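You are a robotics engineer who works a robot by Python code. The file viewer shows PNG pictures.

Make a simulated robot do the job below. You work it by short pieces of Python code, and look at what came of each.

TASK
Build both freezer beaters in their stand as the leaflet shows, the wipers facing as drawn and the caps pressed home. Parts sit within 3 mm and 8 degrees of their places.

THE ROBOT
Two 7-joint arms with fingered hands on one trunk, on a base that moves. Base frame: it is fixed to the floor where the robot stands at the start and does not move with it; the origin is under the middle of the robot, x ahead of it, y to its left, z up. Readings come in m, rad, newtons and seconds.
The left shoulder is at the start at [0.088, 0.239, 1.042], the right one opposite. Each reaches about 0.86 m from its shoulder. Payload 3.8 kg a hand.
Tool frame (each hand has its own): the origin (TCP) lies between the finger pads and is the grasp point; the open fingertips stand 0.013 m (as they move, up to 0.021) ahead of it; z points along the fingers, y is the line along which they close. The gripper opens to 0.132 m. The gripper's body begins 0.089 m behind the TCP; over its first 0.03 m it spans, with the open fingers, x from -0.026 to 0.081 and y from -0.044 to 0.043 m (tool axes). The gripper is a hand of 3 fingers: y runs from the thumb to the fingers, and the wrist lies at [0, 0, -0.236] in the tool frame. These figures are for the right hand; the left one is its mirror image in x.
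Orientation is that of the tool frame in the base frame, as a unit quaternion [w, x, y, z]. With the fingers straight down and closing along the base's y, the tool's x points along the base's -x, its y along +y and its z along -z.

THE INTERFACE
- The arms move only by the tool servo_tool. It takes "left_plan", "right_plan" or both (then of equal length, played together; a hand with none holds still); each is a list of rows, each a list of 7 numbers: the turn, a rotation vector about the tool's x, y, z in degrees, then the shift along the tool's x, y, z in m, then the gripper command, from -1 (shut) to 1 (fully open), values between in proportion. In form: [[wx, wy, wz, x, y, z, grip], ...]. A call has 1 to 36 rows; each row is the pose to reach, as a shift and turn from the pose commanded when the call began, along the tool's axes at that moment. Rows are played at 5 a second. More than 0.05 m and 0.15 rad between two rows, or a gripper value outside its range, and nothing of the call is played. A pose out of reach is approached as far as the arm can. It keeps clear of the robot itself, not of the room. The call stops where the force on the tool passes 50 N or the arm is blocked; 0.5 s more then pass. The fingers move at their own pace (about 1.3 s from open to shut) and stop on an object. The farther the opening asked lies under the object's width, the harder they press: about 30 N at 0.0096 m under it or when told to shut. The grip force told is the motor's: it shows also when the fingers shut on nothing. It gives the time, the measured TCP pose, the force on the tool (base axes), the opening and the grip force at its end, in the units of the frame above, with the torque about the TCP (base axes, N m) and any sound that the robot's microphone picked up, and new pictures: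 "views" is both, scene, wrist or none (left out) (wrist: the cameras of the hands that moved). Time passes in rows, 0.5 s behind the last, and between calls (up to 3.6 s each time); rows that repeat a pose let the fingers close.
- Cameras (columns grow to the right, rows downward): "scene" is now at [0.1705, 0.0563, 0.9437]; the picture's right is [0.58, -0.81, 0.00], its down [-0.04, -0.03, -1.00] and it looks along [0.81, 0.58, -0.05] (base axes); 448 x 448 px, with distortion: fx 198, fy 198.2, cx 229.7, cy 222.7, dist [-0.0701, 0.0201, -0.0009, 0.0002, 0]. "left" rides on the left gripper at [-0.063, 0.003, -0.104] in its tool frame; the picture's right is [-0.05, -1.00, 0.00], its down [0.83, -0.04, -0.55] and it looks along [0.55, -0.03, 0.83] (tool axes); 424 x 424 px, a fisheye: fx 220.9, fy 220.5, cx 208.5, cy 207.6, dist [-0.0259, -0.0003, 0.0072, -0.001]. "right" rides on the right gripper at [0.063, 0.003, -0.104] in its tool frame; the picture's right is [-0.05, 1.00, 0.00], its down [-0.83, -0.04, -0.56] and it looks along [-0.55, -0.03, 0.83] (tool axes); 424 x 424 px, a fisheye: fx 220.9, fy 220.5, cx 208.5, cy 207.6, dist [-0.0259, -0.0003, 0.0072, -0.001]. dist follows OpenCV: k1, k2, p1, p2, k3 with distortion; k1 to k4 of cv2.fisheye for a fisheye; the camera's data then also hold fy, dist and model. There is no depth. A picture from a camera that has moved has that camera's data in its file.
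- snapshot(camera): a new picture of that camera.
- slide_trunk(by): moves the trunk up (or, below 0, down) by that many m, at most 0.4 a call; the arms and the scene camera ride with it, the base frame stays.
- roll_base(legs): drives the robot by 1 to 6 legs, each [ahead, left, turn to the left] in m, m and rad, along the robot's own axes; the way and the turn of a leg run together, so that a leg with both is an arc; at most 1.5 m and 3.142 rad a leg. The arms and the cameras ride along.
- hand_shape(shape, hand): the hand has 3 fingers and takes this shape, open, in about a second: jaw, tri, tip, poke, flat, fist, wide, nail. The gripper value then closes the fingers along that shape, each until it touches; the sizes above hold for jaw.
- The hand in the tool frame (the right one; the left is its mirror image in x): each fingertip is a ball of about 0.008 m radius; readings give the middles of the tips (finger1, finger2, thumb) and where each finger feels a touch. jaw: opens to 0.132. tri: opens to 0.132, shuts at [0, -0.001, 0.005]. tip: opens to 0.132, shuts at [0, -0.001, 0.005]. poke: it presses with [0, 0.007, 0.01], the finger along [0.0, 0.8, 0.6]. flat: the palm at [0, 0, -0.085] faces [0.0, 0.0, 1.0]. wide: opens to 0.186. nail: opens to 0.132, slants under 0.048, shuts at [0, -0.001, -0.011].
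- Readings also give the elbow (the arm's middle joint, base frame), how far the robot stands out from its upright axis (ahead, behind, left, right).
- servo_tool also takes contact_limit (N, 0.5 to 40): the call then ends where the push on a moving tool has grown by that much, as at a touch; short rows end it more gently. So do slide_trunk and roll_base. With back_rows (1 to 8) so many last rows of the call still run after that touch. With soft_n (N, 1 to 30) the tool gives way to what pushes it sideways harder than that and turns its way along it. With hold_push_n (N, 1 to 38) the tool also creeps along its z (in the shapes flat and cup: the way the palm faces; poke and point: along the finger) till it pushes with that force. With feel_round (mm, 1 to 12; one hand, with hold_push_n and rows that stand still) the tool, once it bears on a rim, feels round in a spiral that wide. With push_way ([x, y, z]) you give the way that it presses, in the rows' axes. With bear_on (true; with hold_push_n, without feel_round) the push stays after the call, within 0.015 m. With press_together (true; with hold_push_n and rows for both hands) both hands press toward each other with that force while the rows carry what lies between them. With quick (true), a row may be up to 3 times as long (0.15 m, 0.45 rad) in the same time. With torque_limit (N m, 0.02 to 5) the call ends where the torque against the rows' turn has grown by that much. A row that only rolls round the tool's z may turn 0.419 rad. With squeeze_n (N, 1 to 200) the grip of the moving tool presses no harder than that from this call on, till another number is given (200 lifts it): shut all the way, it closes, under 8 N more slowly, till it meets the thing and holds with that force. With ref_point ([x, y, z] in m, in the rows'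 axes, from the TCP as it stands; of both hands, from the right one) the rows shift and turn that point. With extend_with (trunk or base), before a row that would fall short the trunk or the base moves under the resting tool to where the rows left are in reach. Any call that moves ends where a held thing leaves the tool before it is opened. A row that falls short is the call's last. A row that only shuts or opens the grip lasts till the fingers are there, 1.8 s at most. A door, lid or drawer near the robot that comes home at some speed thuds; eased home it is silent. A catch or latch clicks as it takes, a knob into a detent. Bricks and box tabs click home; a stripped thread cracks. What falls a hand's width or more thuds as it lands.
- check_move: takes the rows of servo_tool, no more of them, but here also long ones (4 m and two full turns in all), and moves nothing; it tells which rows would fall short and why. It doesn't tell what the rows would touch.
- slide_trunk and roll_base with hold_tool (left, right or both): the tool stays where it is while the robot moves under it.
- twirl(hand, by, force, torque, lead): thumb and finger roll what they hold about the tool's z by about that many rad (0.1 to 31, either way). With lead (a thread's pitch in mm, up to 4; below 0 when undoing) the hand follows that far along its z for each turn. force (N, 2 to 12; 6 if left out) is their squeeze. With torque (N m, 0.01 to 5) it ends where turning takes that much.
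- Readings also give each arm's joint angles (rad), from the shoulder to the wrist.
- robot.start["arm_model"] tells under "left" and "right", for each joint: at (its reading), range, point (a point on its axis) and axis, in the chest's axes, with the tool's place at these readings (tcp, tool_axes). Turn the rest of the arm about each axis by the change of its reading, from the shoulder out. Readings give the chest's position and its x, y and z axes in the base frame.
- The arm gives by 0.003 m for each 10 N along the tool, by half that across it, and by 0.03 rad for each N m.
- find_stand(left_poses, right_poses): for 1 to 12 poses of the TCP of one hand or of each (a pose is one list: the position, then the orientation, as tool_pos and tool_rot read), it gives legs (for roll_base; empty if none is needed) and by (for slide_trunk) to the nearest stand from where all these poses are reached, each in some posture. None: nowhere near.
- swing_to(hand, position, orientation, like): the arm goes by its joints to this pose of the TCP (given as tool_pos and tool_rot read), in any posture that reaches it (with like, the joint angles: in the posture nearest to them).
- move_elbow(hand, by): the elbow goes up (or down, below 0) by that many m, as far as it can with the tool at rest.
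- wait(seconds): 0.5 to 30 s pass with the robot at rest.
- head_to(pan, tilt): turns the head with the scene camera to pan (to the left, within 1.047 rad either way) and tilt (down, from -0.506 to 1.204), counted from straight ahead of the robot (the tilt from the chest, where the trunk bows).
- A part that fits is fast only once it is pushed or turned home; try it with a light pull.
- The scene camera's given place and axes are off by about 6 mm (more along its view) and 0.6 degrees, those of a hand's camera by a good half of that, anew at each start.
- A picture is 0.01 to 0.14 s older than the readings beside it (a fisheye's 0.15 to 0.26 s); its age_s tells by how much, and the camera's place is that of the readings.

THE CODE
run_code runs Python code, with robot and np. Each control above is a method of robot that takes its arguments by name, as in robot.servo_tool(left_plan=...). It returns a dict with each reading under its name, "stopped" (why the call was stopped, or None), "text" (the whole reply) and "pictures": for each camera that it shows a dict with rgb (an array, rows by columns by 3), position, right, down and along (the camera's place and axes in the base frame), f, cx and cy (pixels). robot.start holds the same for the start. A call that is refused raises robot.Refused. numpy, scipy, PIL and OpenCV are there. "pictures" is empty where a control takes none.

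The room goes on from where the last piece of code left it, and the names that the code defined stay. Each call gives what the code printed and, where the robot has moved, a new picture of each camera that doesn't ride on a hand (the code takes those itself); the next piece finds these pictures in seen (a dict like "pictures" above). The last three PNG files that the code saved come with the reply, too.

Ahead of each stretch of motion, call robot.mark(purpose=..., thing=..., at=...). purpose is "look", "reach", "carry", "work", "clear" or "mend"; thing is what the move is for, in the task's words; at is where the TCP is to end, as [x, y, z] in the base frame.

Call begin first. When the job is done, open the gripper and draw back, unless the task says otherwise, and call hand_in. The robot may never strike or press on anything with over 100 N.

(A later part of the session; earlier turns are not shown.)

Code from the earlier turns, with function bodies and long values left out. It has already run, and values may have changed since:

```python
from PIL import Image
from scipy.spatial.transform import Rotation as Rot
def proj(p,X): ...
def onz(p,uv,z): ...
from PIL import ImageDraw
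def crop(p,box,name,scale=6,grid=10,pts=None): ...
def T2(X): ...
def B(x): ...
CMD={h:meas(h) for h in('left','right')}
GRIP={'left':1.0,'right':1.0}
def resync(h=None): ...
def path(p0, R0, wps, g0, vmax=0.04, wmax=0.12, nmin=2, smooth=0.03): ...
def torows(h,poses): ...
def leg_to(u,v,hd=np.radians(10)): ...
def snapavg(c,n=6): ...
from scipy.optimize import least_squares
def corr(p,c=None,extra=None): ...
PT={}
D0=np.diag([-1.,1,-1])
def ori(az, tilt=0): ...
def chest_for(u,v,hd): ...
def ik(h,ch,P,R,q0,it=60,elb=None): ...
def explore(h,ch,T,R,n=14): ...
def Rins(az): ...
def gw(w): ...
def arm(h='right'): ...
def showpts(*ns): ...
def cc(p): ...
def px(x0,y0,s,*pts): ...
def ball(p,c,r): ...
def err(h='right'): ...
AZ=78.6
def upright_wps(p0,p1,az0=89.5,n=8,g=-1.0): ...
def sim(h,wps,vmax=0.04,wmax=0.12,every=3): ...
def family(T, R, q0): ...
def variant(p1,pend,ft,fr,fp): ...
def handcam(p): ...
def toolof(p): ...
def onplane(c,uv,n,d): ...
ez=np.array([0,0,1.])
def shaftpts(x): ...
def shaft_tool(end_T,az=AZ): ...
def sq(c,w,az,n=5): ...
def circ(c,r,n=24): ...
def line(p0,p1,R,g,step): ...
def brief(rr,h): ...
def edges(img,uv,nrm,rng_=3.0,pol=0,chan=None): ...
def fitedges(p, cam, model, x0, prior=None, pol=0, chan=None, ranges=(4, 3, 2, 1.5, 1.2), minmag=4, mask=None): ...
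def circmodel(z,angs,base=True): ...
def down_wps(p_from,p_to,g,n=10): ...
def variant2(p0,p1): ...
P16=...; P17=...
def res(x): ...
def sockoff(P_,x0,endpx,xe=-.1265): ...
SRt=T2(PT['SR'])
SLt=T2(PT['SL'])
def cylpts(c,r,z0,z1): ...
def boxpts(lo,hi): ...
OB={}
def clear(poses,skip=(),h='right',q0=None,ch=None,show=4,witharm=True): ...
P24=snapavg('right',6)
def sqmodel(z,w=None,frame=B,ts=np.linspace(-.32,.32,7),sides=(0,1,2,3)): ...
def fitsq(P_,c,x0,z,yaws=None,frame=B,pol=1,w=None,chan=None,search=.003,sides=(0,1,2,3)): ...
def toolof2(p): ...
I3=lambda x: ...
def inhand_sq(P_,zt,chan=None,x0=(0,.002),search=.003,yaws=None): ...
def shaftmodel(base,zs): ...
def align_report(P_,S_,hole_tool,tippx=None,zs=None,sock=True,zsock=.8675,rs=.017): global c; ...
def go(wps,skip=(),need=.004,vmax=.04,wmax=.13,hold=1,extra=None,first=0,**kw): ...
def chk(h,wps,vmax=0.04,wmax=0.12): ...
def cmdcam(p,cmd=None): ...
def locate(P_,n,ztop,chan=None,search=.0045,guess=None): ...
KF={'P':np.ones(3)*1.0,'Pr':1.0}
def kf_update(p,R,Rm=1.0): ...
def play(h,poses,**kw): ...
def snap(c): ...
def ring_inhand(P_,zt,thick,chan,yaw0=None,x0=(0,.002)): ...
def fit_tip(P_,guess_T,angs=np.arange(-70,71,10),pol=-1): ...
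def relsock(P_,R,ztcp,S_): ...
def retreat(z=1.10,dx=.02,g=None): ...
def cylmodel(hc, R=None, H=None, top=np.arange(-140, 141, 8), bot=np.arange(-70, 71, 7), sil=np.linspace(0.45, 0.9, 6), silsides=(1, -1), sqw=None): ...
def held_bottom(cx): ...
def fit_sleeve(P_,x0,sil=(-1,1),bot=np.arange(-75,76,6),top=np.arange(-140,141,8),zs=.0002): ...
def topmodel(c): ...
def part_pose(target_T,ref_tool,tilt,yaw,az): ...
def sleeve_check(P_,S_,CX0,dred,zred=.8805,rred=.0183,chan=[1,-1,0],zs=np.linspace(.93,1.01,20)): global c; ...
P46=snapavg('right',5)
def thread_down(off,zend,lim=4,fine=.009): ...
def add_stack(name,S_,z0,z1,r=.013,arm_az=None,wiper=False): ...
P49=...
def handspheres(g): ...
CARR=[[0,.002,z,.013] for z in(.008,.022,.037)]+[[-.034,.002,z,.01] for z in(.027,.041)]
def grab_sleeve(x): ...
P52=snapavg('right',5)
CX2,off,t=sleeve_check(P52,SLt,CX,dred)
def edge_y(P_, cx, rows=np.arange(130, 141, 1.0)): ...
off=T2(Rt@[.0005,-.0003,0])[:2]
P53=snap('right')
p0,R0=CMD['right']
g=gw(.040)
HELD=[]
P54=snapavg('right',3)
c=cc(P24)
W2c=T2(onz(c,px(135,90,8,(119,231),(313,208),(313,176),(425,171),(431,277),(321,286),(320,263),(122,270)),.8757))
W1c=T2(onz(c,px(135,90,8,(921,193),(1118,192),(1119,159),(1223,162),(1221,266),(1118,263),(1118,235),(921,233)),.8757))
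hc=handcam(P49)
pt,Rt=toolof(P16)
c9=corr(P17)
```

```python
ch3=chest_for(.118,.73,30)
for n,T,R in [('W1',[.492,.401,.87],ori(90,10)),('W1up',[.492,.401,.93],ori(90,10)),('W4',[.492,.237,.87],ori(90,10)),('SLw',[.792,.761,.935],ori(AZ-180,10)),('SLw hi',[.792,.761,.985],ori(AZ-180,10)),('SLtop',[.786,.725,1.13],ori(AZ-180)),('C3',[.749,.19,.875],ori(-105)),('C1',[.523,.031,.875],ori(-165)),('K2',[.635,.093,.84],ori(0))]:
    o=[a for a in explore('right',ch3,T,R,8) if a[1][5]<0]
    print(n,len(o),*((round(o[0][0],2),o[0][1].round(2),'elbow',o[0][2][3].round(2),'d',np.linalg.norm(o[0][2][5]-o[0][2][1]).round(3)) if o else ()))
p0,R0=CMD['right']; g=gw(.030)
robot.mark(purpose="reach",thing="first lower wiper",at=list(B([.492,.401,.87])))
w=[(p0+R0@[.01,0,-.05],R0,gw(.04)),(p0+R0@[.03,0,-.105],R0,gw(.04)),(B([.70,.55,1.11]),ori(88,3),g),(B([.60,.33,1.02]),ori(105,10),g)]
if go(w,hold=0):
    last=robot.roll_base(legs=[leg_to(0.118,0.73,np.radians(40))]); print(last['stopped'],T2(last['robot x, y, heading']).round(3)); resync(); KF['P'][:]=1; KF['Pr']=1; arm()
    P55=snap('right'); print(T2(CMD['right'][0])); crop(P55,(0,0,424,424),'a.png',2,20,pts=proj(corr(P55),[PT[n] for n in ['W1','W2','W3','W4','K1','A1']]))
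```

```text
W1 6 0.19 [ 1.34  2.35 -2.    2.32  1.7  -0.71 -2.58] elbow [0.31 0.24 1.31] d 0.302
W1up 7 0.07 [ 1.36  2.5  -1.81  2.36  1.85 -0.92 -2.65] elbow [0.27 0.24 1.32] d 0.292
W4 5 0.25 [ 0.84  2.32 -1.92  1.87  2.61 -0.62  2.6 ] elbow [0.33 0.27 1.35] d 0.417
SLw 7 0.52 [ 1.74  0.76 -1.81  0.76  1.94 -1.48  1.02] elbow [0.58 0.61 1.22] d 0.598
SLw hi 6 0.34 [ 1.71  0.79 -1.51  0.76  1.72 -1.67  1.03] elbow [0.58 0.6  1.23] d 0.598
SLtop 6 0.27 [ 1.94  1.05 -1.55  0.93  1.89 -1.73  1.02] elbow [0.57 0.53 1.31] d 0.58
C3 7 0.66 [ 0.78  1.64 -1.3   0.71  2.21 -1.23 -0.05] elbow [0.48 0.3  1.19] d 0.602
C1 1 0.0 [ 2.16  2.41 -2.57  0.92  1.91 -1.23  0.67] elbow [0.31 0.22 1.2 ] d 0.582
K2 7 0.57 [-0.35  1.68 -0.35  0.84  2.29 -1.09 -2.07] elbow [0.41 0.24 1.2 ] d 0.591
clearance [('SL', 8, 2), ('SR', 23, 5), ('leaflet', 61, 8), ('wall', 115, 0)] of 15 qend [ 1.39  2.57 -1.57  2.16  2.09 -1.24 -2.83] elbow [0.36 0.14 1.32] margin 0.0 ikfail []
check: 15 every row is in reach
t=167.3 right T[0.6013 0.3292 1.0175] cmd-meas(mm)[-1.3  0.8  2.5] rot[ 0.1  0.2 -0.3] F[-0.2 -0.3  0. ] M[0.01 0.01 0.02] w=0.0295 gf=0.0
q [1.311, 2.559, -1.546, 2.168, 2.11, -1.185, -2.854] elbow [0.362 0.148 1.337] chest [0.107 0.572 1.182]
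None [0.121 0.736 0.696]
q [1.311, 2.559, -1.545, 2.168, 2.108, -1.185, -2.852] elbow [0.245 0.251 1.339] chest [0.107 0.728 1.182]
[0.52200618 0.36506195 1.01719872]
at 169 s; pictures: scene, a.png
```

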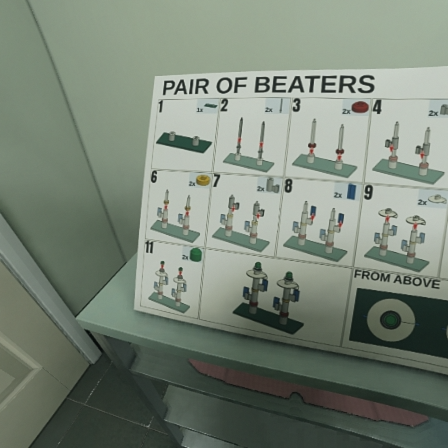

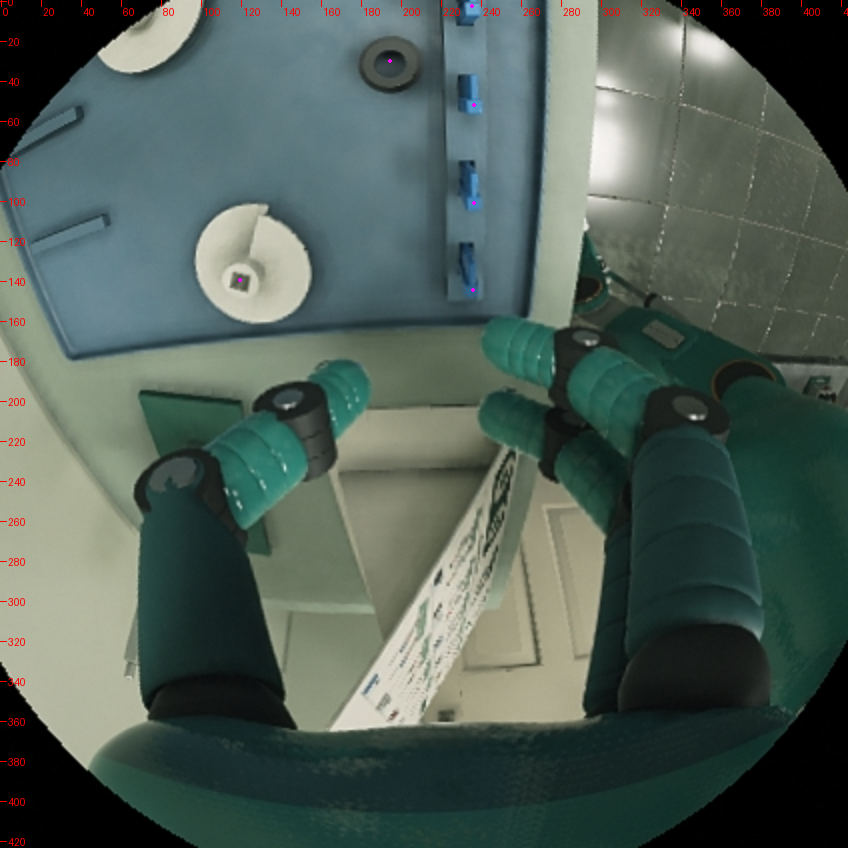

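```python
g=gw(.024); Rq=ori(90.5,10); hv=B([.4925,.4012,.897])
w=[(hv+B([.005,-.008,.04]),Rq,g),(hv+[0,0,.008],Rq,g),(hv,Rq,g)]
if go(w,extra=[(hv-[0,0,.025],Rq,g)],need=.002,hold=3,vmax=.03):
    P56=snapavg('right',5); crop(P56,(170,120,270,230),'a.png',10,5,pts=proj(cmdcam(P56),[PT['W1']]))
    print(last['right_fingertips'])
```

```text
clearance [('W1', 7, 5), ('rack', 20, 6), ('W2', 27, 5), ('rim', 30, 6)] of 7 qend [ 1.19  2.32 -1.91  2.31  1.75 -0.65 -2.62] elbow [0.32 0.25 1.32] margin 0.01 ikfail []
check: 7 every row is in reach
t=171.3 right T[0.4913 0.4031 0.8984] cmd-meas(mm)[ 1.2 -1.9 -1.4] rot[ 0.1  0.  -0.2] F[-0.5 -0.7 -0.3] M[0.   0.01 0.02] w=0.0248 gf=0.0
q [1.192, 2.384, -1.831, 2.34, 1.805, -0.731, -2.644] elbow [0.302 0.25  1.331] chest [0.107 0.728 1.182]
[[0.0112, 0.0198, 0.0046], [-0.0125, 0.0201, 0.0051], [-0.0005, -0.0215, 0.0038]]
at 171 s; pictures: scene, a.png
```

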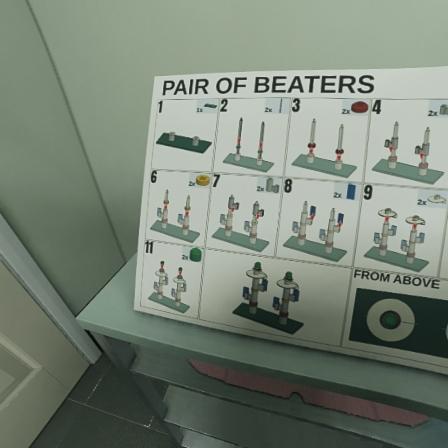

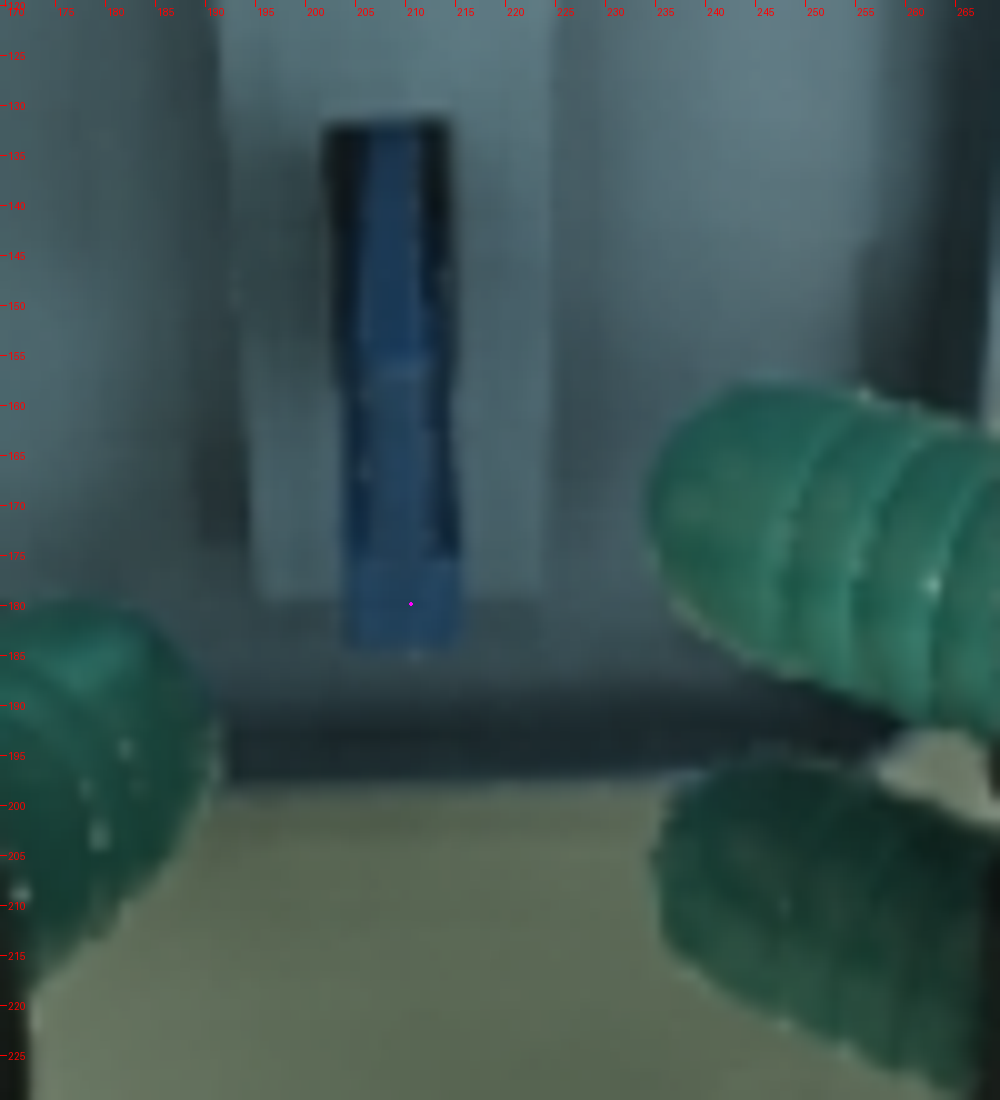

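```python
def grab_wiper(P_,spine_px,ztop=.8757):
    c=cmdcam(P_); X=onz(c,spine_px,ztop); p0,R0=CMD['right']; g=GRIP['right']
    bd=R0[:,0].copy(); bd[2]=0; bd/=np.linalg.norm(bd)
    tip=X+bd*.00685+[0,0,-.0085]; p2=tip-R0@[0,0,.0045]; print('spine',T2(X).round(4),'shift',(T2(p2-p0)*1e3).round(1))
    p1=p2.copy(); p1[2]=p0[2]
    play('right',[(p1*.8+p2*.2,R0,g),(p1*.5+p2*.5,R0,g),(p1*.2+p2*.8,R0,g),(p2,R0,g),(p2,R0,g),(p2,R0,-1.),(p2,R0,-1.)],squeeze_n=12)
    print(last['right_fingertips'])
grab_wiper(P56,(209.7,180.0))
P57=snapavg('right',3); crop(P57,(170,130,270,230),'a.png',8,5)
if last['right_grip_force']>6 and last['right_width']>.001:
    p0,R0=CMD['right']
    robot.mark(purpose="carry",thing="lower wiper into the left beater",at=list(B([.792,.761,.935])))
    play('right',[(p0+[0,0,z],R0,-1.) for z in(.003,.008,.015,.025,.035,.04,.04,.04)]); print(last['right_fingertips'])
    P58=snapavg('right',5); crop(P58,(170,130,270,230),'b.png',10,5)
```

```text
spine [0.4931 0.4079 0.8757] shift [  1.6  -1.8 -25.8]
t=174.3 right T[0.4928 0.3995 0.8719] cmd-meas(mm)[ 0.4  0.7 -0.3] rot[ 0.1  0.  -0. ] F[-0.1 -0.6  0. ] M[ 0.02  0.04 -0.02] w=0.0034 gf=11.2
    right_touch: [[0.0098, 0.0006, 0.0049], [-0.0116, 0.0038, 0.0058], [-0.0016, -0.0028, 0.0026]]
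[[0.0129, 0.0074, 0.0059], [-0.0114, 0.0095, 0.0048], [-0.0003, -0.0093, 0.0028]]
t=176.0 right T[0.4933 0.3996 0.9125] cmd-meas(mm)[-0.2  0.5 -0.6] rot[ 0. -0. -0.] F[-0.1  0.2 -0.6] M[ 0.    0.02 -0.01] w=0.0029 gf=10.6
    right_touch: [[0.0098, 0.0013, 0.0044], [-0.0121, 0.0032, 0.0047], [-0.0012, -0.0035, 0.0041]]
[[0.0117, 0.0063, 0.0057], [-0.0114, 0.0095, 0.0048], [-0.0003, -0.009, 0.0041]]
at 176 s; pictures: scene, a.png, b.png
```

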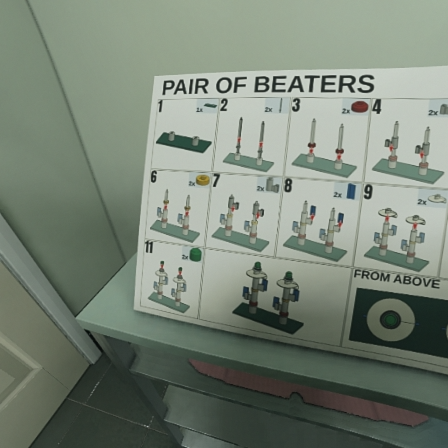

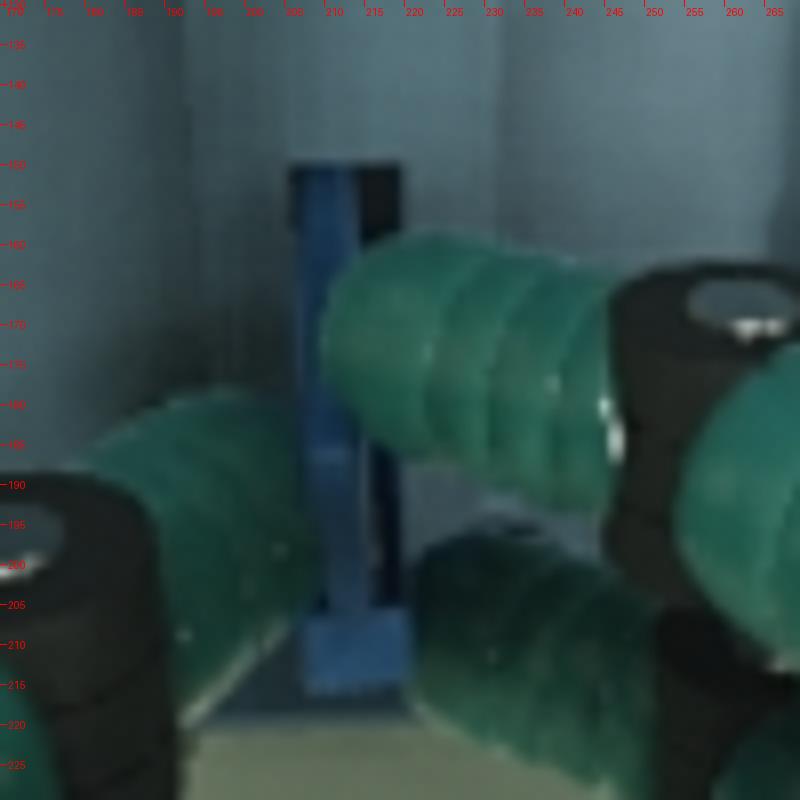

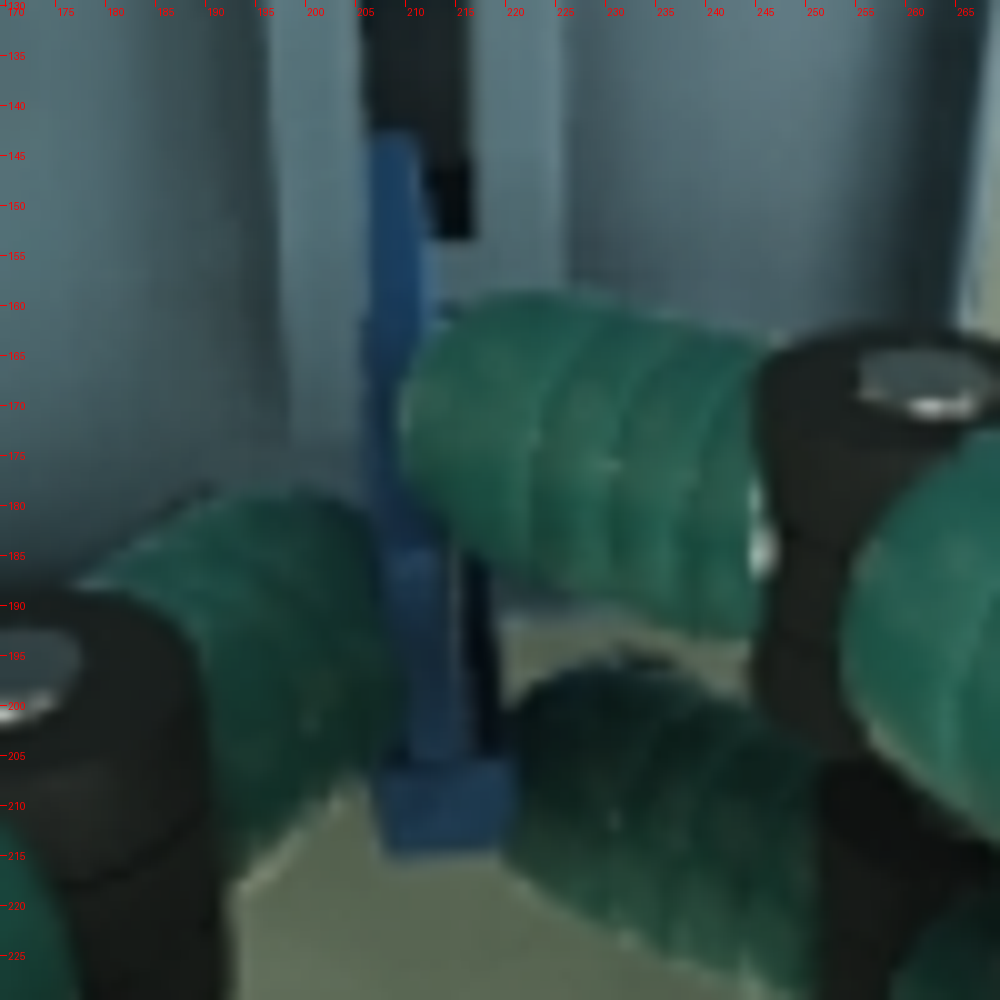

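```python
import inspect
P59=snapavg('right',6)
Image.fromarray(P59['rgb']).resize((848,848),Image.BICUBIC).save('a.png')
crop(P59,(170,120,260,240),'b.png',8)
print(handcam(P59))
print(last['right_fingertips'], last['right_opening'] if 'right_opening' in last else last.keys())
```

```text
{'position': array([ 0.05979418,  0.00017957, -0.10230364]), 'right': array([-0.05114568,  0.9986778 , -0.00517391]), 'down': array([-0.83245038, -0.04549358, -0.55222884]), 'along': array([-0.55173407, -0.02393709,  0.83367652]), 'f': 220.9, 'cx': 208.5, 'cy': 207.6, 'fy': 220.5, 'dist': array([-0.0259, -0.0003,  0.0072, -0.001 ]), 'model': 'fisheye', 'age_s': 0.181, 'rgb': array([[[0, 0, 0],
        [1, 0, 1],
        [1, 0, 0],
        ...,
        [0, 0, 1],
        [1, 0, 1],
        [1, 0, 1]],

       [[0, 0, 0],
        [0, 0, 0],
        [0, 0, 0],
        ...,
        [1, 0, 1],
        [0, 0, 0],
        [0, 0, 0]],

       [[1, 0, 0],
        [1, 0, 0],
        [0, 0, 0],
        ...,
        [1, 1, 1],
        [1, 1, 0],
        [0, 1, 1]],

       ...,

       [[0, 0, 0],
        [0, 0, 0],
        [0, 1, 0],
        ...,
        [0, 0, 0],
        [0, 1, 0],
        [1, 1, 1]],

       [[0, 1, 1],
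        [1, 0, 0],
        [0, 1, 0],
        ...,
        [0, 0, 0],
        [0, 0, 0],
        [0, 0, 0]],

       [[1, 0, 1],
        [1, 0, 0],
        [1, 0, 0],
        ...,
        [0, 0, 0],
        [0, 0, 0],
        [0, 1, 0]]], shape=(424, 424, 3), dtype=uint8), 'cam': 'right', 'state': {'stopped': None, 'time_s': 176.0, 'left_tool_pos': [0.0159, 1.1835, 1.1787], 'left_tool_rot': [0.002, -0.34, 0.941, 0.0], 'left_wrist_force': [1.2, 0.6, 0.5], 'left_mean force': [-0.1, 0.01, -0.13], 'left_ft_torque': [-0.04, 0.0, -0.01], 'left_width': 0.1319, 'left_grip_force': 0.0, 'left_shape': 'jaw', 'left_fingertips': [[-0.0127, 0.0739, 0.0042], [0.0123, 0.0739, 0.0048], [-0.0001, -0.0752, 0.0037]], 'left_joint angles': [0.157, 2.311, 0.356, 2.009, -0.759, 1.531, -0.972], 'left_elbow': [-0.2796, 1.1307, 1.4031], 'right_tool_pos': [0.4164, 0.4792, 0.9125], 'right_tool_rot': [-0.055, 0.767, -0.636, -0.066], 'right_wrist_force': [-0.1, 0.2, -0.6], 'right_mean force': [-0.11, 0.14, 0.22], 'right_ft_torque': [0.0, 0.02, -0.01], 'right_width': 0.0029, 'right_grip_force': 10.6, 'right_shape': 'tip', 'right_fingertips': [[0.0117, 0.0063, 0.0057], [-0.0114, 0.0095, 0.0048], [-0.0003, -0.009, 0.0041]], 'right_touch': [[0.0098, 0.0013, 0.0044], [-0.0121, 0.0032, 0.0047], [-0.0012, -0.0035, 0.0041]], 'right_joint angles': [1.222, 2.423, -1.806, 2.337, 1.845, -0.791, -2.677], 'right_elbow': [0.2385, 0.2967, 1.3341], "right joints allow a turn about the tool's z of": [6.283, -0.349], 'trunk travel left (down, up)': [-0.479, 0.002], 'robot x, y, heading': [-0.0086, 0.7456, 0.695], 'stands out': [0.387, 0.28, 0.553, 0.578], 'chest position': [-0.021, 0.7352, 1.1817], 'chest axes': [[0.7609, 0.635, -0.1334], [-0.6407, 0.7678, 0.0], [0.1024, 0.0854, 0.9911]], 'head pan, tilt': [-0.298, 0.552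]}, 'id': 70, 'cmd': (array([0.41617035, 0.47938217, 0.91182833]), array([[ 0.18243215, -0.98272059, -0.0312849 ],
       [-0.96814911, -0.1850946 ,  0.16860396],
       [-0.17148125, -0.00047034, -0.98518727]]))}
[[0.0117, 0.0063, 0.0057], [-0.0114, 0.0095, 0.0048], [-0.0003, -0.009, 0.0041]] dict_keys(['stopped', 'text', 'time_s', 'left_tool_pos', 'left_tool_rot', 'left_wrist_force', 'left_mean force', 'left_ft_torque', 'left_width', 'left_grip_force', 'left_shape', 'left_fingertips', 'left_joint angles', 'left_elbow', 'right_tool_pos', 'right_tool_rot', 'right_wrist_force', 'right_mean force', 'right_ft_torque', 'right_width', 'right_grip_force', 'right_shape', 'right_fingertips', 'right_touch', 'right_joint angles', 'right_elbow', "right joints allow a turn about the tool's z of", 'trunk travel left (down, up)', 'robot x, y, heading', 'stands out', 'chest position', 'chest axes', 'head pan, tilt', 'pictures'])
at 176 s; pictures: a.png, b.png
```

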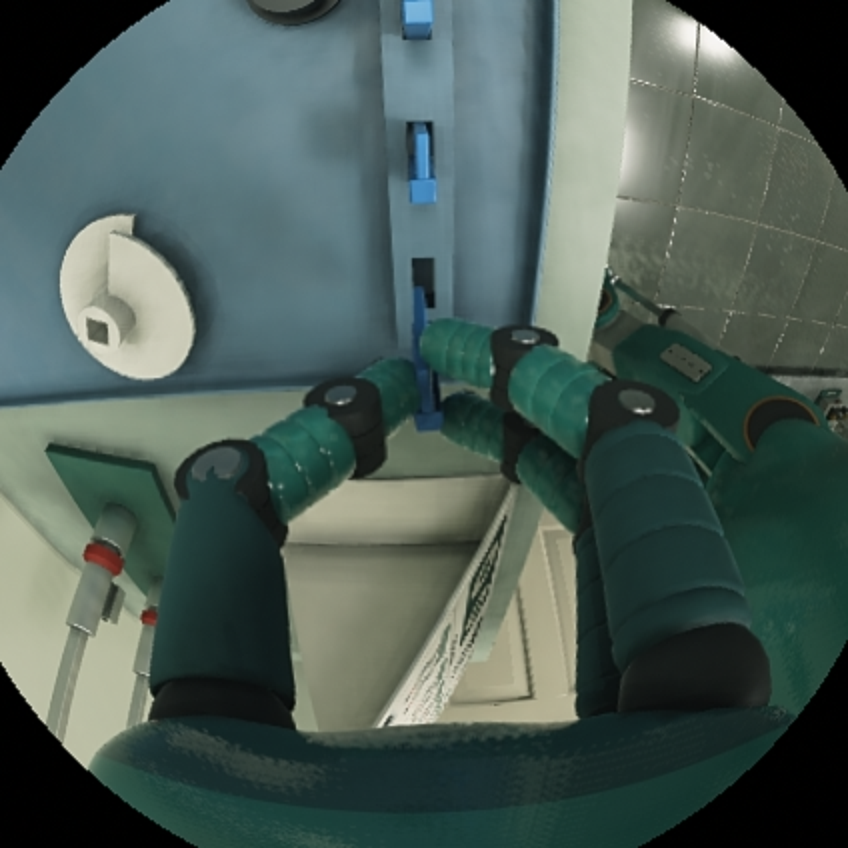

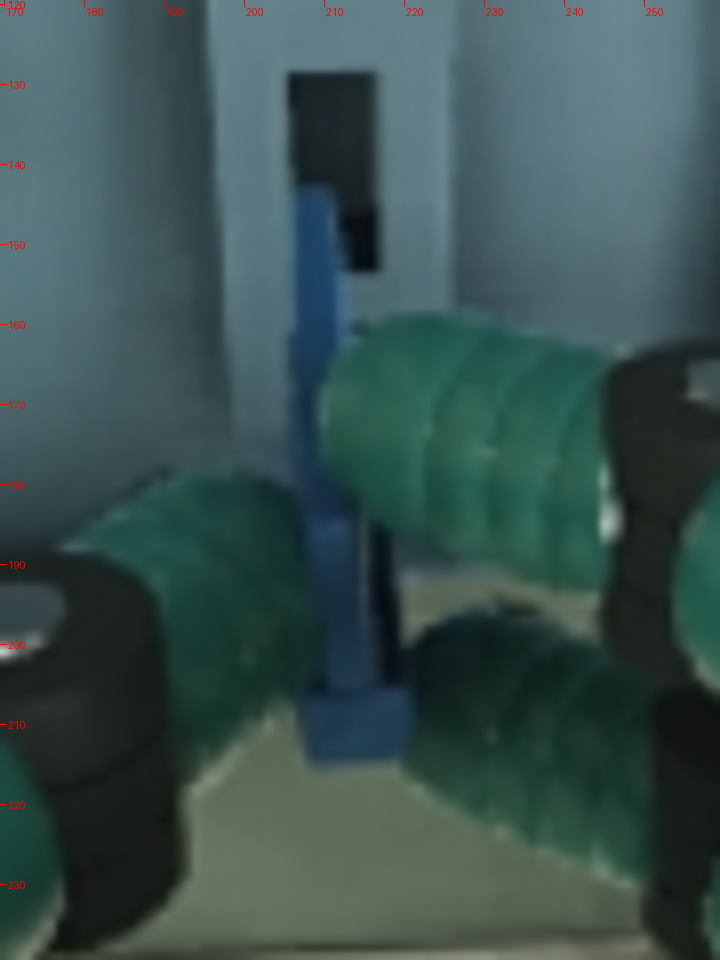

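```python
def enh(p,box,name,scale=10,gam=.6,pts=None,lines=None):
    x0,y0,x1,y1=box
    a=p['rgb'][y0:y1,x0:x1].astype(float); a=(a/ max(a.max(),1))**gam*255
    im=Image.fromarray(a.astype(np.uint8)).resize(((x1-x0)*scale,(y1-y0)*scale),Image.BICUBIC); d=ImageDraw.Draw(im)
    for x in range(-(-x0//10)*10,x1,10):
        X=(x-x0+.5)*scale; d.line([X,0,X,6],fill=(255,0,0)); d.text((X+2,6),str(x),fill=(255,0,0))
    for y in range(-(-y0//10)*10,y1,10):
        Y=(y-y0+.5)*scale; d.line([0,Y,6,Y],fill=(255,0,0)); d.text((8,Y-5),str(y),fill=(255,0,0))
    if pts is not None:
        for u,v in np.array(pts).reshape(-1,2):
            X=(u-x0+.5)*scale;Y=(v-y0+.5)*scale; d.ellipse([X-1.5,Y-1.5,X+1.5,Y+1.5],fill=(255,0,255))
    if lines is not None:
        for L in lines:
            d.line([((u-x0+.5)*scale,(v-y0+.5)*scale) for u,v in L],fill=(255,255,0))
    im.save(name)
s10,c10=np.sin(np.radians(10)),np.cos(np.radians(10))
RW0=np.array([[c10,0,-s10],[0,1,0],[s10,0,c10]]).T  # columns: blade dir, across, down
XW0=np.array([-.00823,0,-.00268])
WS,WB,WT,WH=.00375,.01745,.0015,.050
def wpose(x): return XW0+x[:3], RW0@Rot.from_rotvec(x[3:6]).as_matrix()
def wiper_lines(H=WH):
    top=[(-WS,-WS),(WS,-WS),(WS,-WT),(WB,-WT),(WB,WT),(WS,WT),(WS,WS),(-WS,WS),(-WS,-WS)]
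    Ls=[np.array([(a,b,0) for a,b in top]),np.array([(a,b,H) for a,b in top])]
    for a,b in top[:-1]: Ls.append(np.array([(a,b,z) for z in np.linspace(0,H,6)]))
    return Ls
hc=handcam(P59)
X,R_=wpose(np.zeros(6))
enh(P59,(185,130,245,225),'a.png',10,lines=[proj(hc,X+L@R_.T) for L in wiper_lines()])
enh(P59,(185,130,245,225),'b.png',10)
```

```text
at 176 s; pictures: a.png, b.png
```

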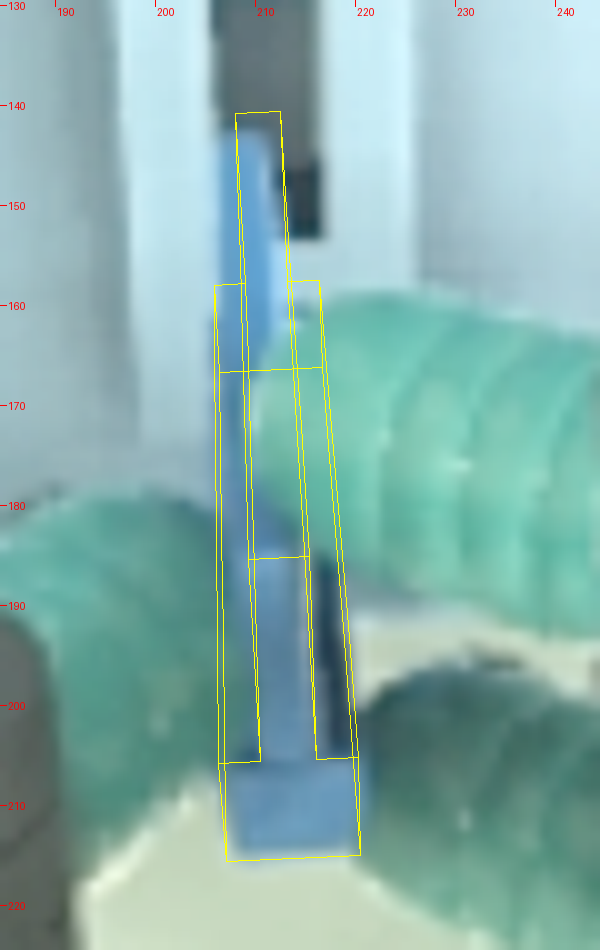

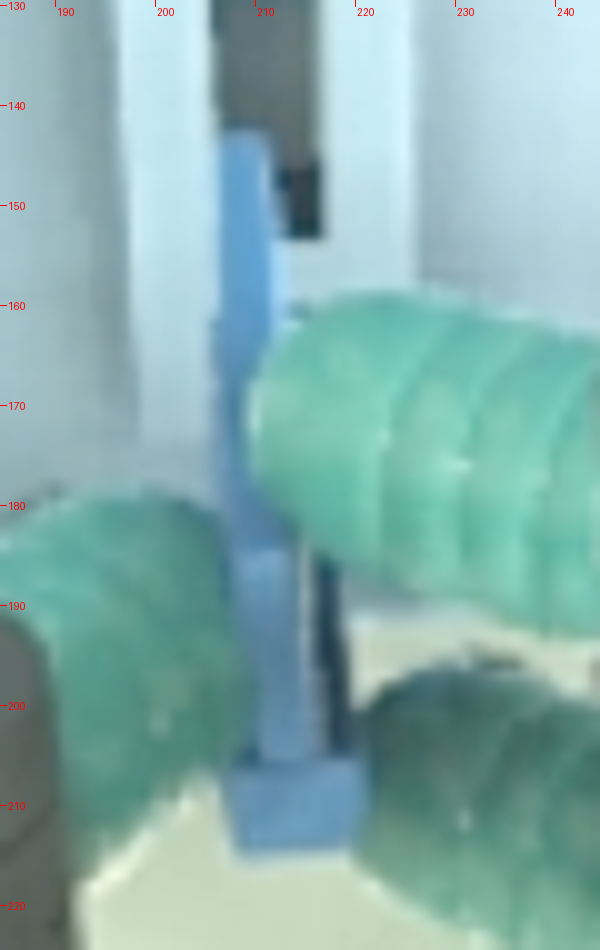

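```python
def fit_wiper(P,obs,H0=.048,Hs=.002):
    hc=handcam(P)
    def res(x):
        X,R_=wpose(x); r=[]
        for (a,b,k),uv,s in obs:
            r+=list((proj(hc,X+R_@[a,b,k*x[6]])-uv)/s)
        return np.r_[r,x[:3]/[.002,.002,.0006],x[3:6]/np.radians([3,1,8]),(x[6]-H0)/Hs]
    s=least_squares(res,np.r_[np.zeros(6),H0],x_scale=.001); x=s.x
    print('shift mm',(x[:3]*1e3).round(2),'rot deg',np.degrees(x[3:6]).round(2),'H',x[6].round(4),'rms',np.sqrt(np.mean(s.fun[:-7]**2)).round(2))
    return x
obs=[((-WS,-WS,0),(207.4,214.9),.6),((-WS,WS,0),(220.5,214.6),.6),((WS,-WS,0),(206.5,205.8),.7),((WS,WS,0),(220.8,205.3),.6),
     ((WB,-WT,0),(208.3,184.5),.4),((WB,WT,0),(213.9,184.3),.4),((WB,-WT,1),(206.3,142.6),.3),((WB,WT,1),(211,142.4),.3),((WS,-WS,1),(205.4,161.3),1.),((WS,-WT,0),(210.4,205.5),.5),((WS,WT,0),(215.6,205.3),.5)]
xw=fit_wiper(P59,obs); X,R_=wpose(xw)
enh(P59,(185,130,245,225),'a.png',10,lines=[proj(hc,X+L@R_.T) for L in wiper_lines(xw[6])])
print('bottom in tool',(X+R_@[0,0,xw[6]]).round(4))
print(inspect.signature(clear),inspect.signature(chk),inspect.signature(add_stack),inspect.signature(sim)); print(HELD, CARR[:3])
for k in ['SL','SR']: print(k,np.array(OB[k]).shape, T2(np.array(OB[k])).min(0),T2(np.array(OB[k])).max(0))
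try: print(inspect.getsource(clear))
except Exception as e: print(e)
print(D0, AZ, SLt, SRt)
```

```text
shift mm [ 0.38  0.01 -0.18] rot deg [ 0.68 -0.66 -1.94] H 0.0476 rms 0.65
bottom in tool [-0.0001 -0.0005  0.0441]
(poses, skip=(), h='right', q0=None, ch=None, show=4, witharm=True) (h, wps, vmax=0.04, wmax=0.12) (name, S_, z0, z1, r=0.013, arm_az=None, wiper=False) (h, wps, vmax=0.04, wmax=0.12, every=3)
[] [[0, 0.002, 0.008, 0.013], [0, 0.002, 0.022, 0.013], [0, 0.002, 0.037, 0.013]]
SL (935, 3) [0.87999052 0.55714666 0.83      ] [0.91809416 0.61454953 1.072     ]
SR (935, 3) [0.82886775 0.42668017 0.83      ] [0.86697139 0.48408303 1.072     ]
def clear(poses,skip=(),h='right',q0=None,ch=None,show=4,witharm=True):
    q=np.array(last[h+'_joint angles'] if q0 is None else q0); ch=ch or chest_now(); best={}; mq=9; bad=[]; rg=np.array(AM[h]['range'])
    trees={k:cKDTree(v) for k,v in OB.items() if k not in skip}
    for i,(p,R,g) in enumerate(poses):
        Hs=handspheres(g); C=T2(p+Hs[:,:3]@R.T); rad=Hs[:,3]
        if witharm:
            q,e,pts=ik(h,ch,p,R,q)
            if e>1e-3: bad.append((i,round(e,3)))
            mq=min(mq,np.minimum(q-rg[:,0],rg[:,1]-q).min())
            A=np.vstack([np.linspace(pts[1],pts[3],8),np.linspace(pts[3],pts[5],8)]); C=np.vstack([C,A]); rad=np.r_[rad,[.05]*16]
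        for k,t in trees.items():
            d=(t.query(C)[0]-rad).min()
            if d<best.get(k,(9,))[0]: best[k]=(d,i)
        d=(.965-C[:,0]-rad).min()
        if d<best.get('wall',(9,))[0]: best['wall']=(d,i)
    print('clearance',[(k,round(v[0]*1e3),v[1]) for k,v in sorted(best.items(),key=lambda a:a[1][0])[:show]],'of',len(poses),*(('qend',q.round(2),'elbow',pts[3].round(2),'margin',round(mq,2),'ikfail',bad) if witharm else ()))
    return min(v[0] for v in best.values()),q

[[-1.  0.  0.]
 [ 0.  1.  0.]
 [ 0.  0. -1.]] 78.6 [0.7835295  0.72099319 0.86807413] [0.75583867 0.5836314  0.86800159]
at 176 s; pictures: a.png
```

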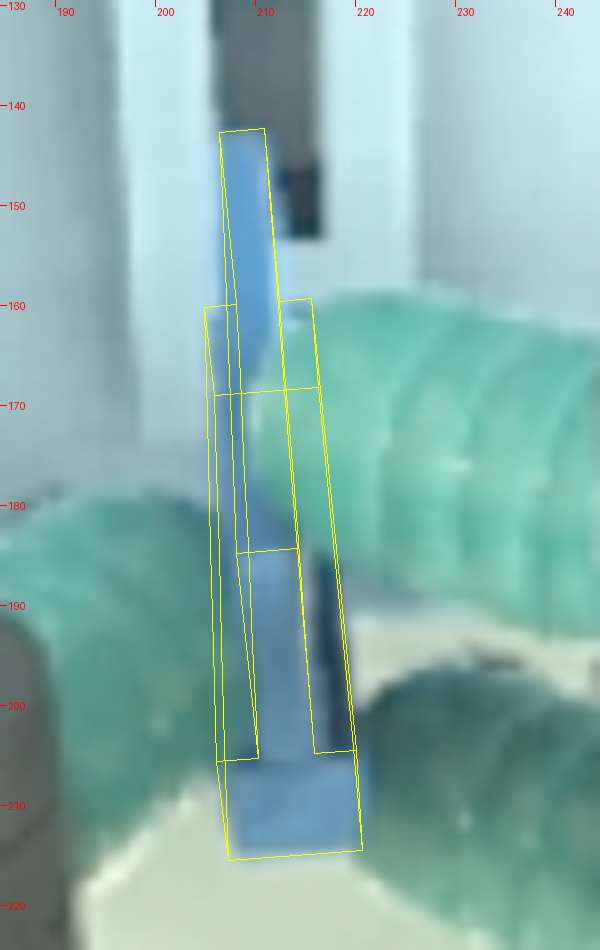

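```python
OB.pop('W1',None)
def wiper_held(x):
    X,R_=wpose(x); return [list(X+R_@[a,0,z])+[.005] for a in (0,.013) for z in (0.005,.015,.025,.035,.044)]
HELD=wiper_held(xw)
def dirT(az): return np.array([np.cos(np.radians(az)),np.sin(np.radians(az)),0])
def wiper_target(slotT,zbot,x,baz):
    # tool pose putting the wiper upright, blade toward table azimuth baz, spine bottom at (slotT,zbot)
    X,R_=wpose(x); Rw=np.array([B(dirT(baz)),np.cross([0,0,-1.],B(dirT(baz))),[0,0,-1.]]).T
    R=Rw@R_.T; return B([slotT[0],slotT[1],zbot])-R@(X+R_@[0,0,x[6]]),R
slotL=np.array([.7830,.7225,0])+.0332*dirT(AZ)
ph,Rh=wiper_target(slotL,.9185+.007,xw,AZ); print(T2(ph), Rot.from_matrix(ori(AZ-180,10).T@Rh).as_rotvec(degrees=True))
wps=[(B([.53,.42,1.02]),ori(62,6),-1),(B([.68,.55,1.15]),ori(0,0),-1),(B([.765,.75,1.145]),ori(-70,8),-1),(B([.797,.785,1.06]),Rh,-1),(ph,Rh,-1)]
pf,_=wiper_target(slotL,.889,xw,AZ)
poses=path(*CMD['right'],wps+[(pf,Rh,-1)],-1,.04,.13); print(len(poses))
clear(poses[:-8]); clear(poses,skip=('SL',)); 
print(chk('right',wps+[(pf,Rh,-1)],.04,.13)['text'][:600])
HELD=[]; clear([(ph,Rh,-1),(pf,Rh,-1),(pf,Rh,gw(.024))],witharm=False); HELD=wiper_held(xw)
```

```text
[0.7912834  0.76211734 0.96897047] [-0.33076997  0.65609973  2.03033979]
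31
clearance [('SL', 26, 22), ('leaflet', 29, 7), ('W2', 34, 0), ('rack', 40, 0)] of 23 qend [ 1.76  0.9  -1.08  0.95  1.46 -1.99  0.65] elbow [0.58 0.57 1.27] margin 0.0 ikfail []
clearance [('leaflet', 29, 7), ('W2', 34, 0), ('rack', 40, 0), ('SR', 53, 15)] of 31 qend [ 1.47  0.74 -1.13  0.79  1.38 -1.7   1.09] elbow [0.58 0.59 1.17] margin 0.0 ikfail []
check: 31 right hand would fall short: row 26, 27, 28, 29, 30, 31 (row 26: joint 7 at its end (1 is at the shoulder); short by 0.009 m and 2.374 rad; another posture of the arm reaches the last pose; with extend_with the robot looks for a place from which the rows are in reach)
right hand would fall short: row 26, 27, 28, 29, 30, 31 (row 26: joint 7 at its end (1 is at the shoulder); short by 0.009 m and 2.374 rad; another posture of the arm reaches the last pose; with extend_with the robot looks for a place from which the rows are in reach)
right fingertips at the last pose, as now bent (base frame): [[0.655, 0.898, 0.927], [0.658, 0.874, 0.931], [0.64, 0.887, 0.929]]
clearance [('SL', 2, 1), ('wall', 109, 2), ('SR', 118, 1), ('leaflet', 169, 0)] of 3
at 176 s; pictures: scene
```

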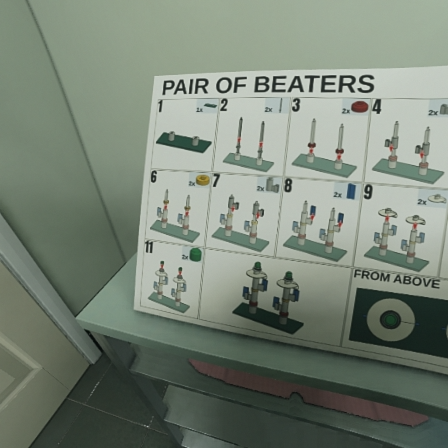

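```python
_torows0=torows
def torows(h,poses):
    rows=_torows0(h,poses); prev=np.zeros(3)
    for r in rows:
        w=np.array(r[:3]); n=np.linalg.norm(w)
        if n>90:
            alt=w*(n-360)/n
            if np.linalg.norm(alt-prev)<np.linalg.norm(w-prev): w=alt
        r[:3]=[float(a) for a in w]; prev=w
    return rows
print(chk('right',wps+[(pf,Rh,-1)],.04,.13)['text'][:600])
sim('right',wps+[(pf,Rh,-1)],.04,.13,2)
```

```text
check: 31 every row is in reach
every row is in reach
right fingertips at the last pose, as now bent (base frame): [[0.655, 0.898, 0.927], [0.658, 0.874, 0.931], [0.64, 0.887, 0.929]]
0 [0.497 0.402 0.923] [ 1.22  2.44 -1.76  2.34  1.86 -0.82 -2.62] 0.0 elb [0.28 0.25 1.34] wr [0.5  0.36 1.16]
2 [0.514 0.411 0.973] [ 1.23  2.49 -1.56  2.35  1.93 -0.98 -2.33] 0.0 elb [0.27 0.26 1.34] wr [0.51 0.38 1.21]
4 [0.536 0.425 1.025] [ 1.23  2.47 -1.33  2.31  2.01 -1.14 -2.  ] 0.0 elb [0.28 0.26 1.35] wr [0.52 0.4  1.26]
6 [0.572 0.456 1.056] [ 1.19  2.31 -1.12  2.21  2.04 -1.28 -1.61] 0.0 elb [0.33 0.26 1.34] wr [0.56 0.44 1.29]
8 [0.608 0.487 1.087] [ 1.16  2.12 -0.92  2.06  2.02 -1.47 -1.24] 0.0 elb [0.38 0.27 1.32] wr [0.6  0.48 1.32]
10 [0.644 0.518 1.118] [ 1.2   1.88 -0.77  1.88  1.95 -1.72 -0.89] 0.0 elb [0.44 0.3  1.29] wr [0.64 0.51 1.35]
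12 [0.68 0.55 1.15] [ 1.34  1.64 -0.74  1.67  1.83 -1.95 -0.6 ] 0.0 elb [0.5  0.34 1.27] wr [0.68 0.55 1.39]
14 [0.698 0.592 1.149] [ 1.43  1.49 -0.78  1.6   1.74 -1.99 -0.28] 0.0 elb [0.53 0.38 1.26] wr [0.69 0.6  1.39]
16 [0.716 0.634 1.148] [ 1.53  1.35 -0.85  1.5   1.66 -2.01  0.  ] 0.0001 elb [0.55 0.42 1.26] wr [0.71 0.65 1.38]
18 [0.734 0.677 1.147] [ 1.62  1.21 -0.95  1.36  1.6  -2.01  0.25] 0.0001 elb [0.57 0.47 1.27] wr [0.72 0.69 1.38]
20 [0.752 0.719 1.146] [ 1.71  1.05 -1.03  1.17  1.53 -2.01  0.47] 0.0 elb [0.58 0.52 1.27] wr [0.74 0.74 1.38]
22 [0.769 0.754 1.135] [ 1.76  0.9  -1.08  0.95  1.46 -1.99  0.65] 0.0 elb [0.58 0.57 1.27] wr [0.76 0.79 1.37]
24 [0.783 0.77  1.097] [ 1.73  0.79 -1.11  0.77  1.42 -1.94  0.83] 0.0001 elb [0.57 0.6  1.26] wr [0.78 0.81 1.33]
26 [0.797 0.784 1.058] [ 1.73  0.64 -1.14  0.5   1.38 -1.87  0.94] 0.0001 elb [0.57 0.65 1.24] wr [0.8  0.82 1.29]
28 [0.792 0.765 0.98 ] [ 1.55  0.76 -1.12  0.78  1.4  -1.78  1.08] 0.0001 elb [0.58 0.6  1.19] wr [0.8  0.8  1.21]
30 [0.791 0.762 0.932] [ 1.47  0.74 -1.13  0.79  1.38 -1.7   1.09] 0.0 elb [0.58 0.59 1.17] wr [0.8  0.8  1.17]
at 176 s; pictures: scene
```

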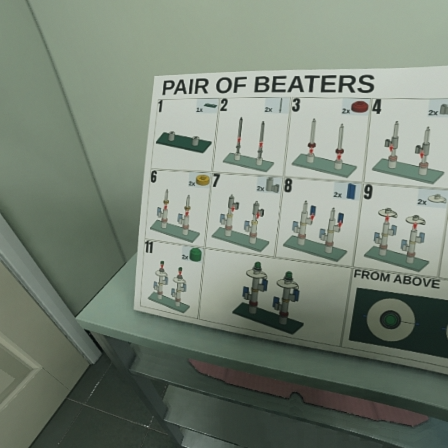

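```python
robot.mark(purpose='carry',thing='lower wiper into the left beater',at=list(map(float,pf)))
if go(wps,need=.0015,hold=3):
    P60=snapavg('right',6); Image.fromarray(P60['rgb']).resize((848,848),Image.BICUBIC).save('a.png')
    enh(P60,(180,125,250,225),'b.png',9)
    print(last['right_fingertips'],T2(CMD['right'][0]))
```

```text
clearance [('SL', 6, 30), ('leaflet', 29, 8), ('W2', 34, 0), ('rack', 40, 0)] of 31 qend [ 1.52  0.76 -1.12  0.8   1.4  -1.76  1.09] elbow [0.58 0.59 1.19] margin 0.0 ikfail []
check: 31 every row is in reach
t=182.9 right T[0.7923 0.7618 0.9687] cmd-meas(mm)[-1.   0.3  0.3] rot[-0.  -0.1  0.2] F[-0.1  0.4  0.6] M[-0.02 -0.03  0.  ] w=0.0022 gf=12.3
    right_touch: [[0.0094, 0.0014, 0.005], [-0.0121, 0.0041, 0.0034], [-0.0007, -0.0033, 0.0036]]
q [1.627, 0.787, -1.403, 0.789, 1.625, -1.662, 1.086] elbow [0.58  0.598 1.21 ] chest [0.107 0.726 1.181]
[[0.0117, 0.0063, 0.0057], [-0.0114, 0.0095, 0.0048], [-0.0003, -0.009, 0.0041]] [0.79159394 0.76192173 0.96888666]
at 183 s; pictures: scene, a.png, b.png
```

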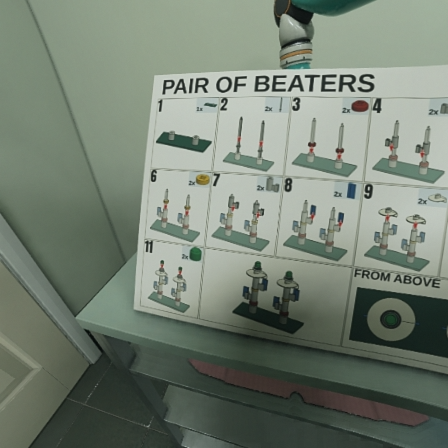

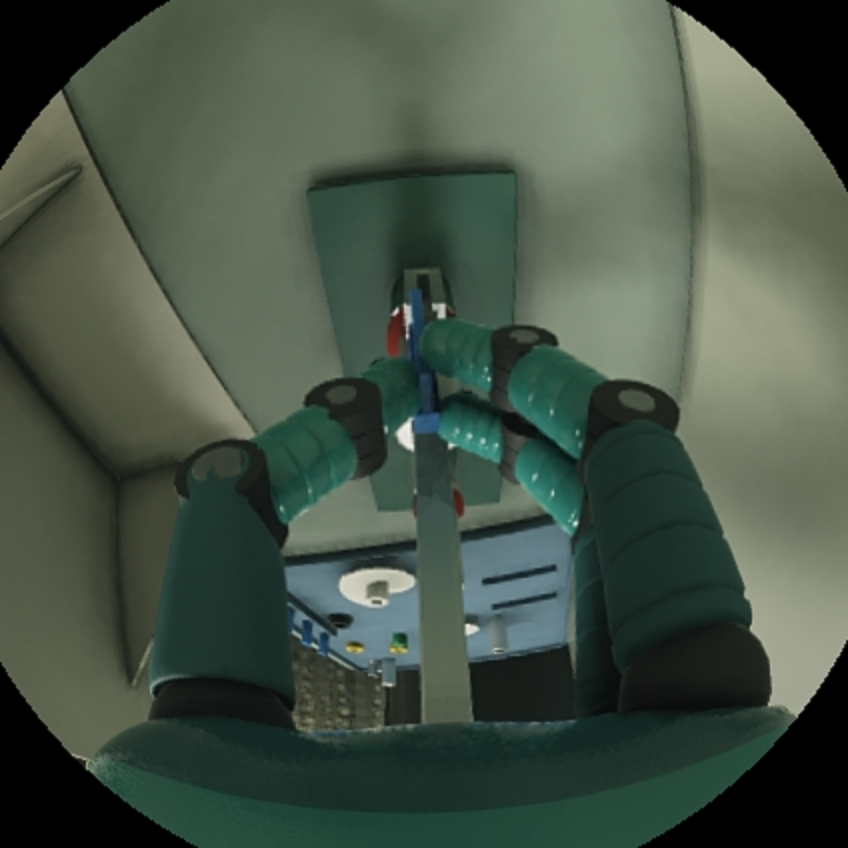

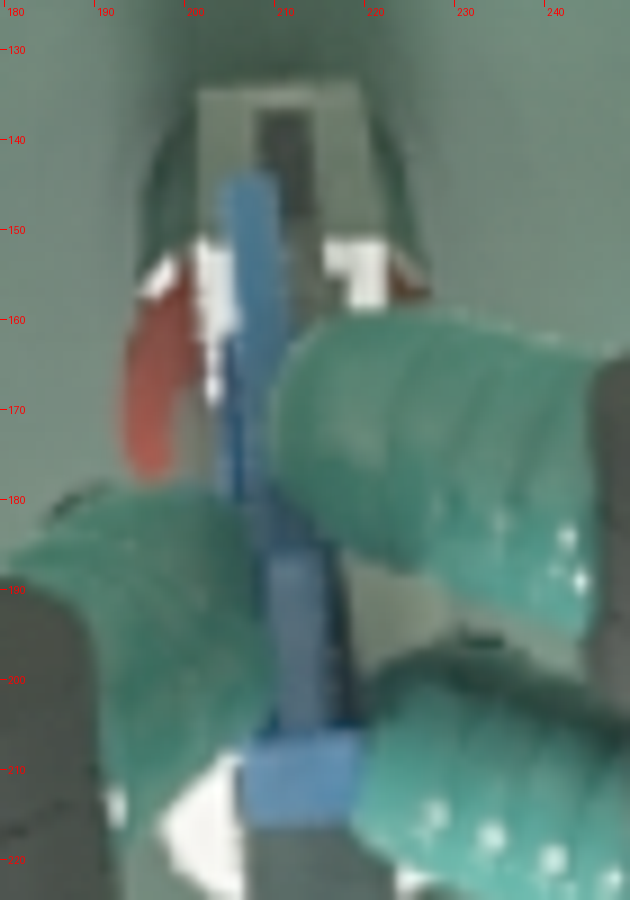

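```python
SI,SO,SS=.0044,.0075,.0024
def slot_lines(c,az,zt,depth=.032):
    d=dirT(az); n=dirT(az+90)
    top=[(-SO,-SO),(SO,-SO),(SO,-SS),(SI,-SS),(SI,-SI),(-SI,-SI),(-SI,SI),(SI,SI),(SI,SS),(SO,SS),(SO,SO),(-SO,SO),(-SO,-SO)]
    f=lambda a,b,z: B(np.array([c[0],c[1],z])+a*d+b*n)
    Ls=[np.array([f(a,b,zt) for a,b in top]),np.array([f(SO,-SO,zt-depth),f(SO,SO,zt-depth)])]
    for b in (-SO,SO): Ls.append(np.array([f(SO,b,zt),f(SO,b,zt-depth)]))
    for b in (-SS,SS): Ls.append(np.array([f(SO,b,zt),f(SO,b,zt-depth+.003)]))
    return Ls
c=cmdcam(P60); hc=handcam(P60); X,R_=wpose(xw)
enh(P60,(190,128,235,178),'a.png',18,gam=.8,lines=[proj(c,L) for L in slot_lines(slotL,AZ,.9185)])
enh(P60,(190,128,235,178),'b.png',18,gam=.8)
enh(P60,(190,175,235,225),'c.png',18,gam=.6)
```

```text
at 183 s; pictures: a.png, b.png, c.png
```

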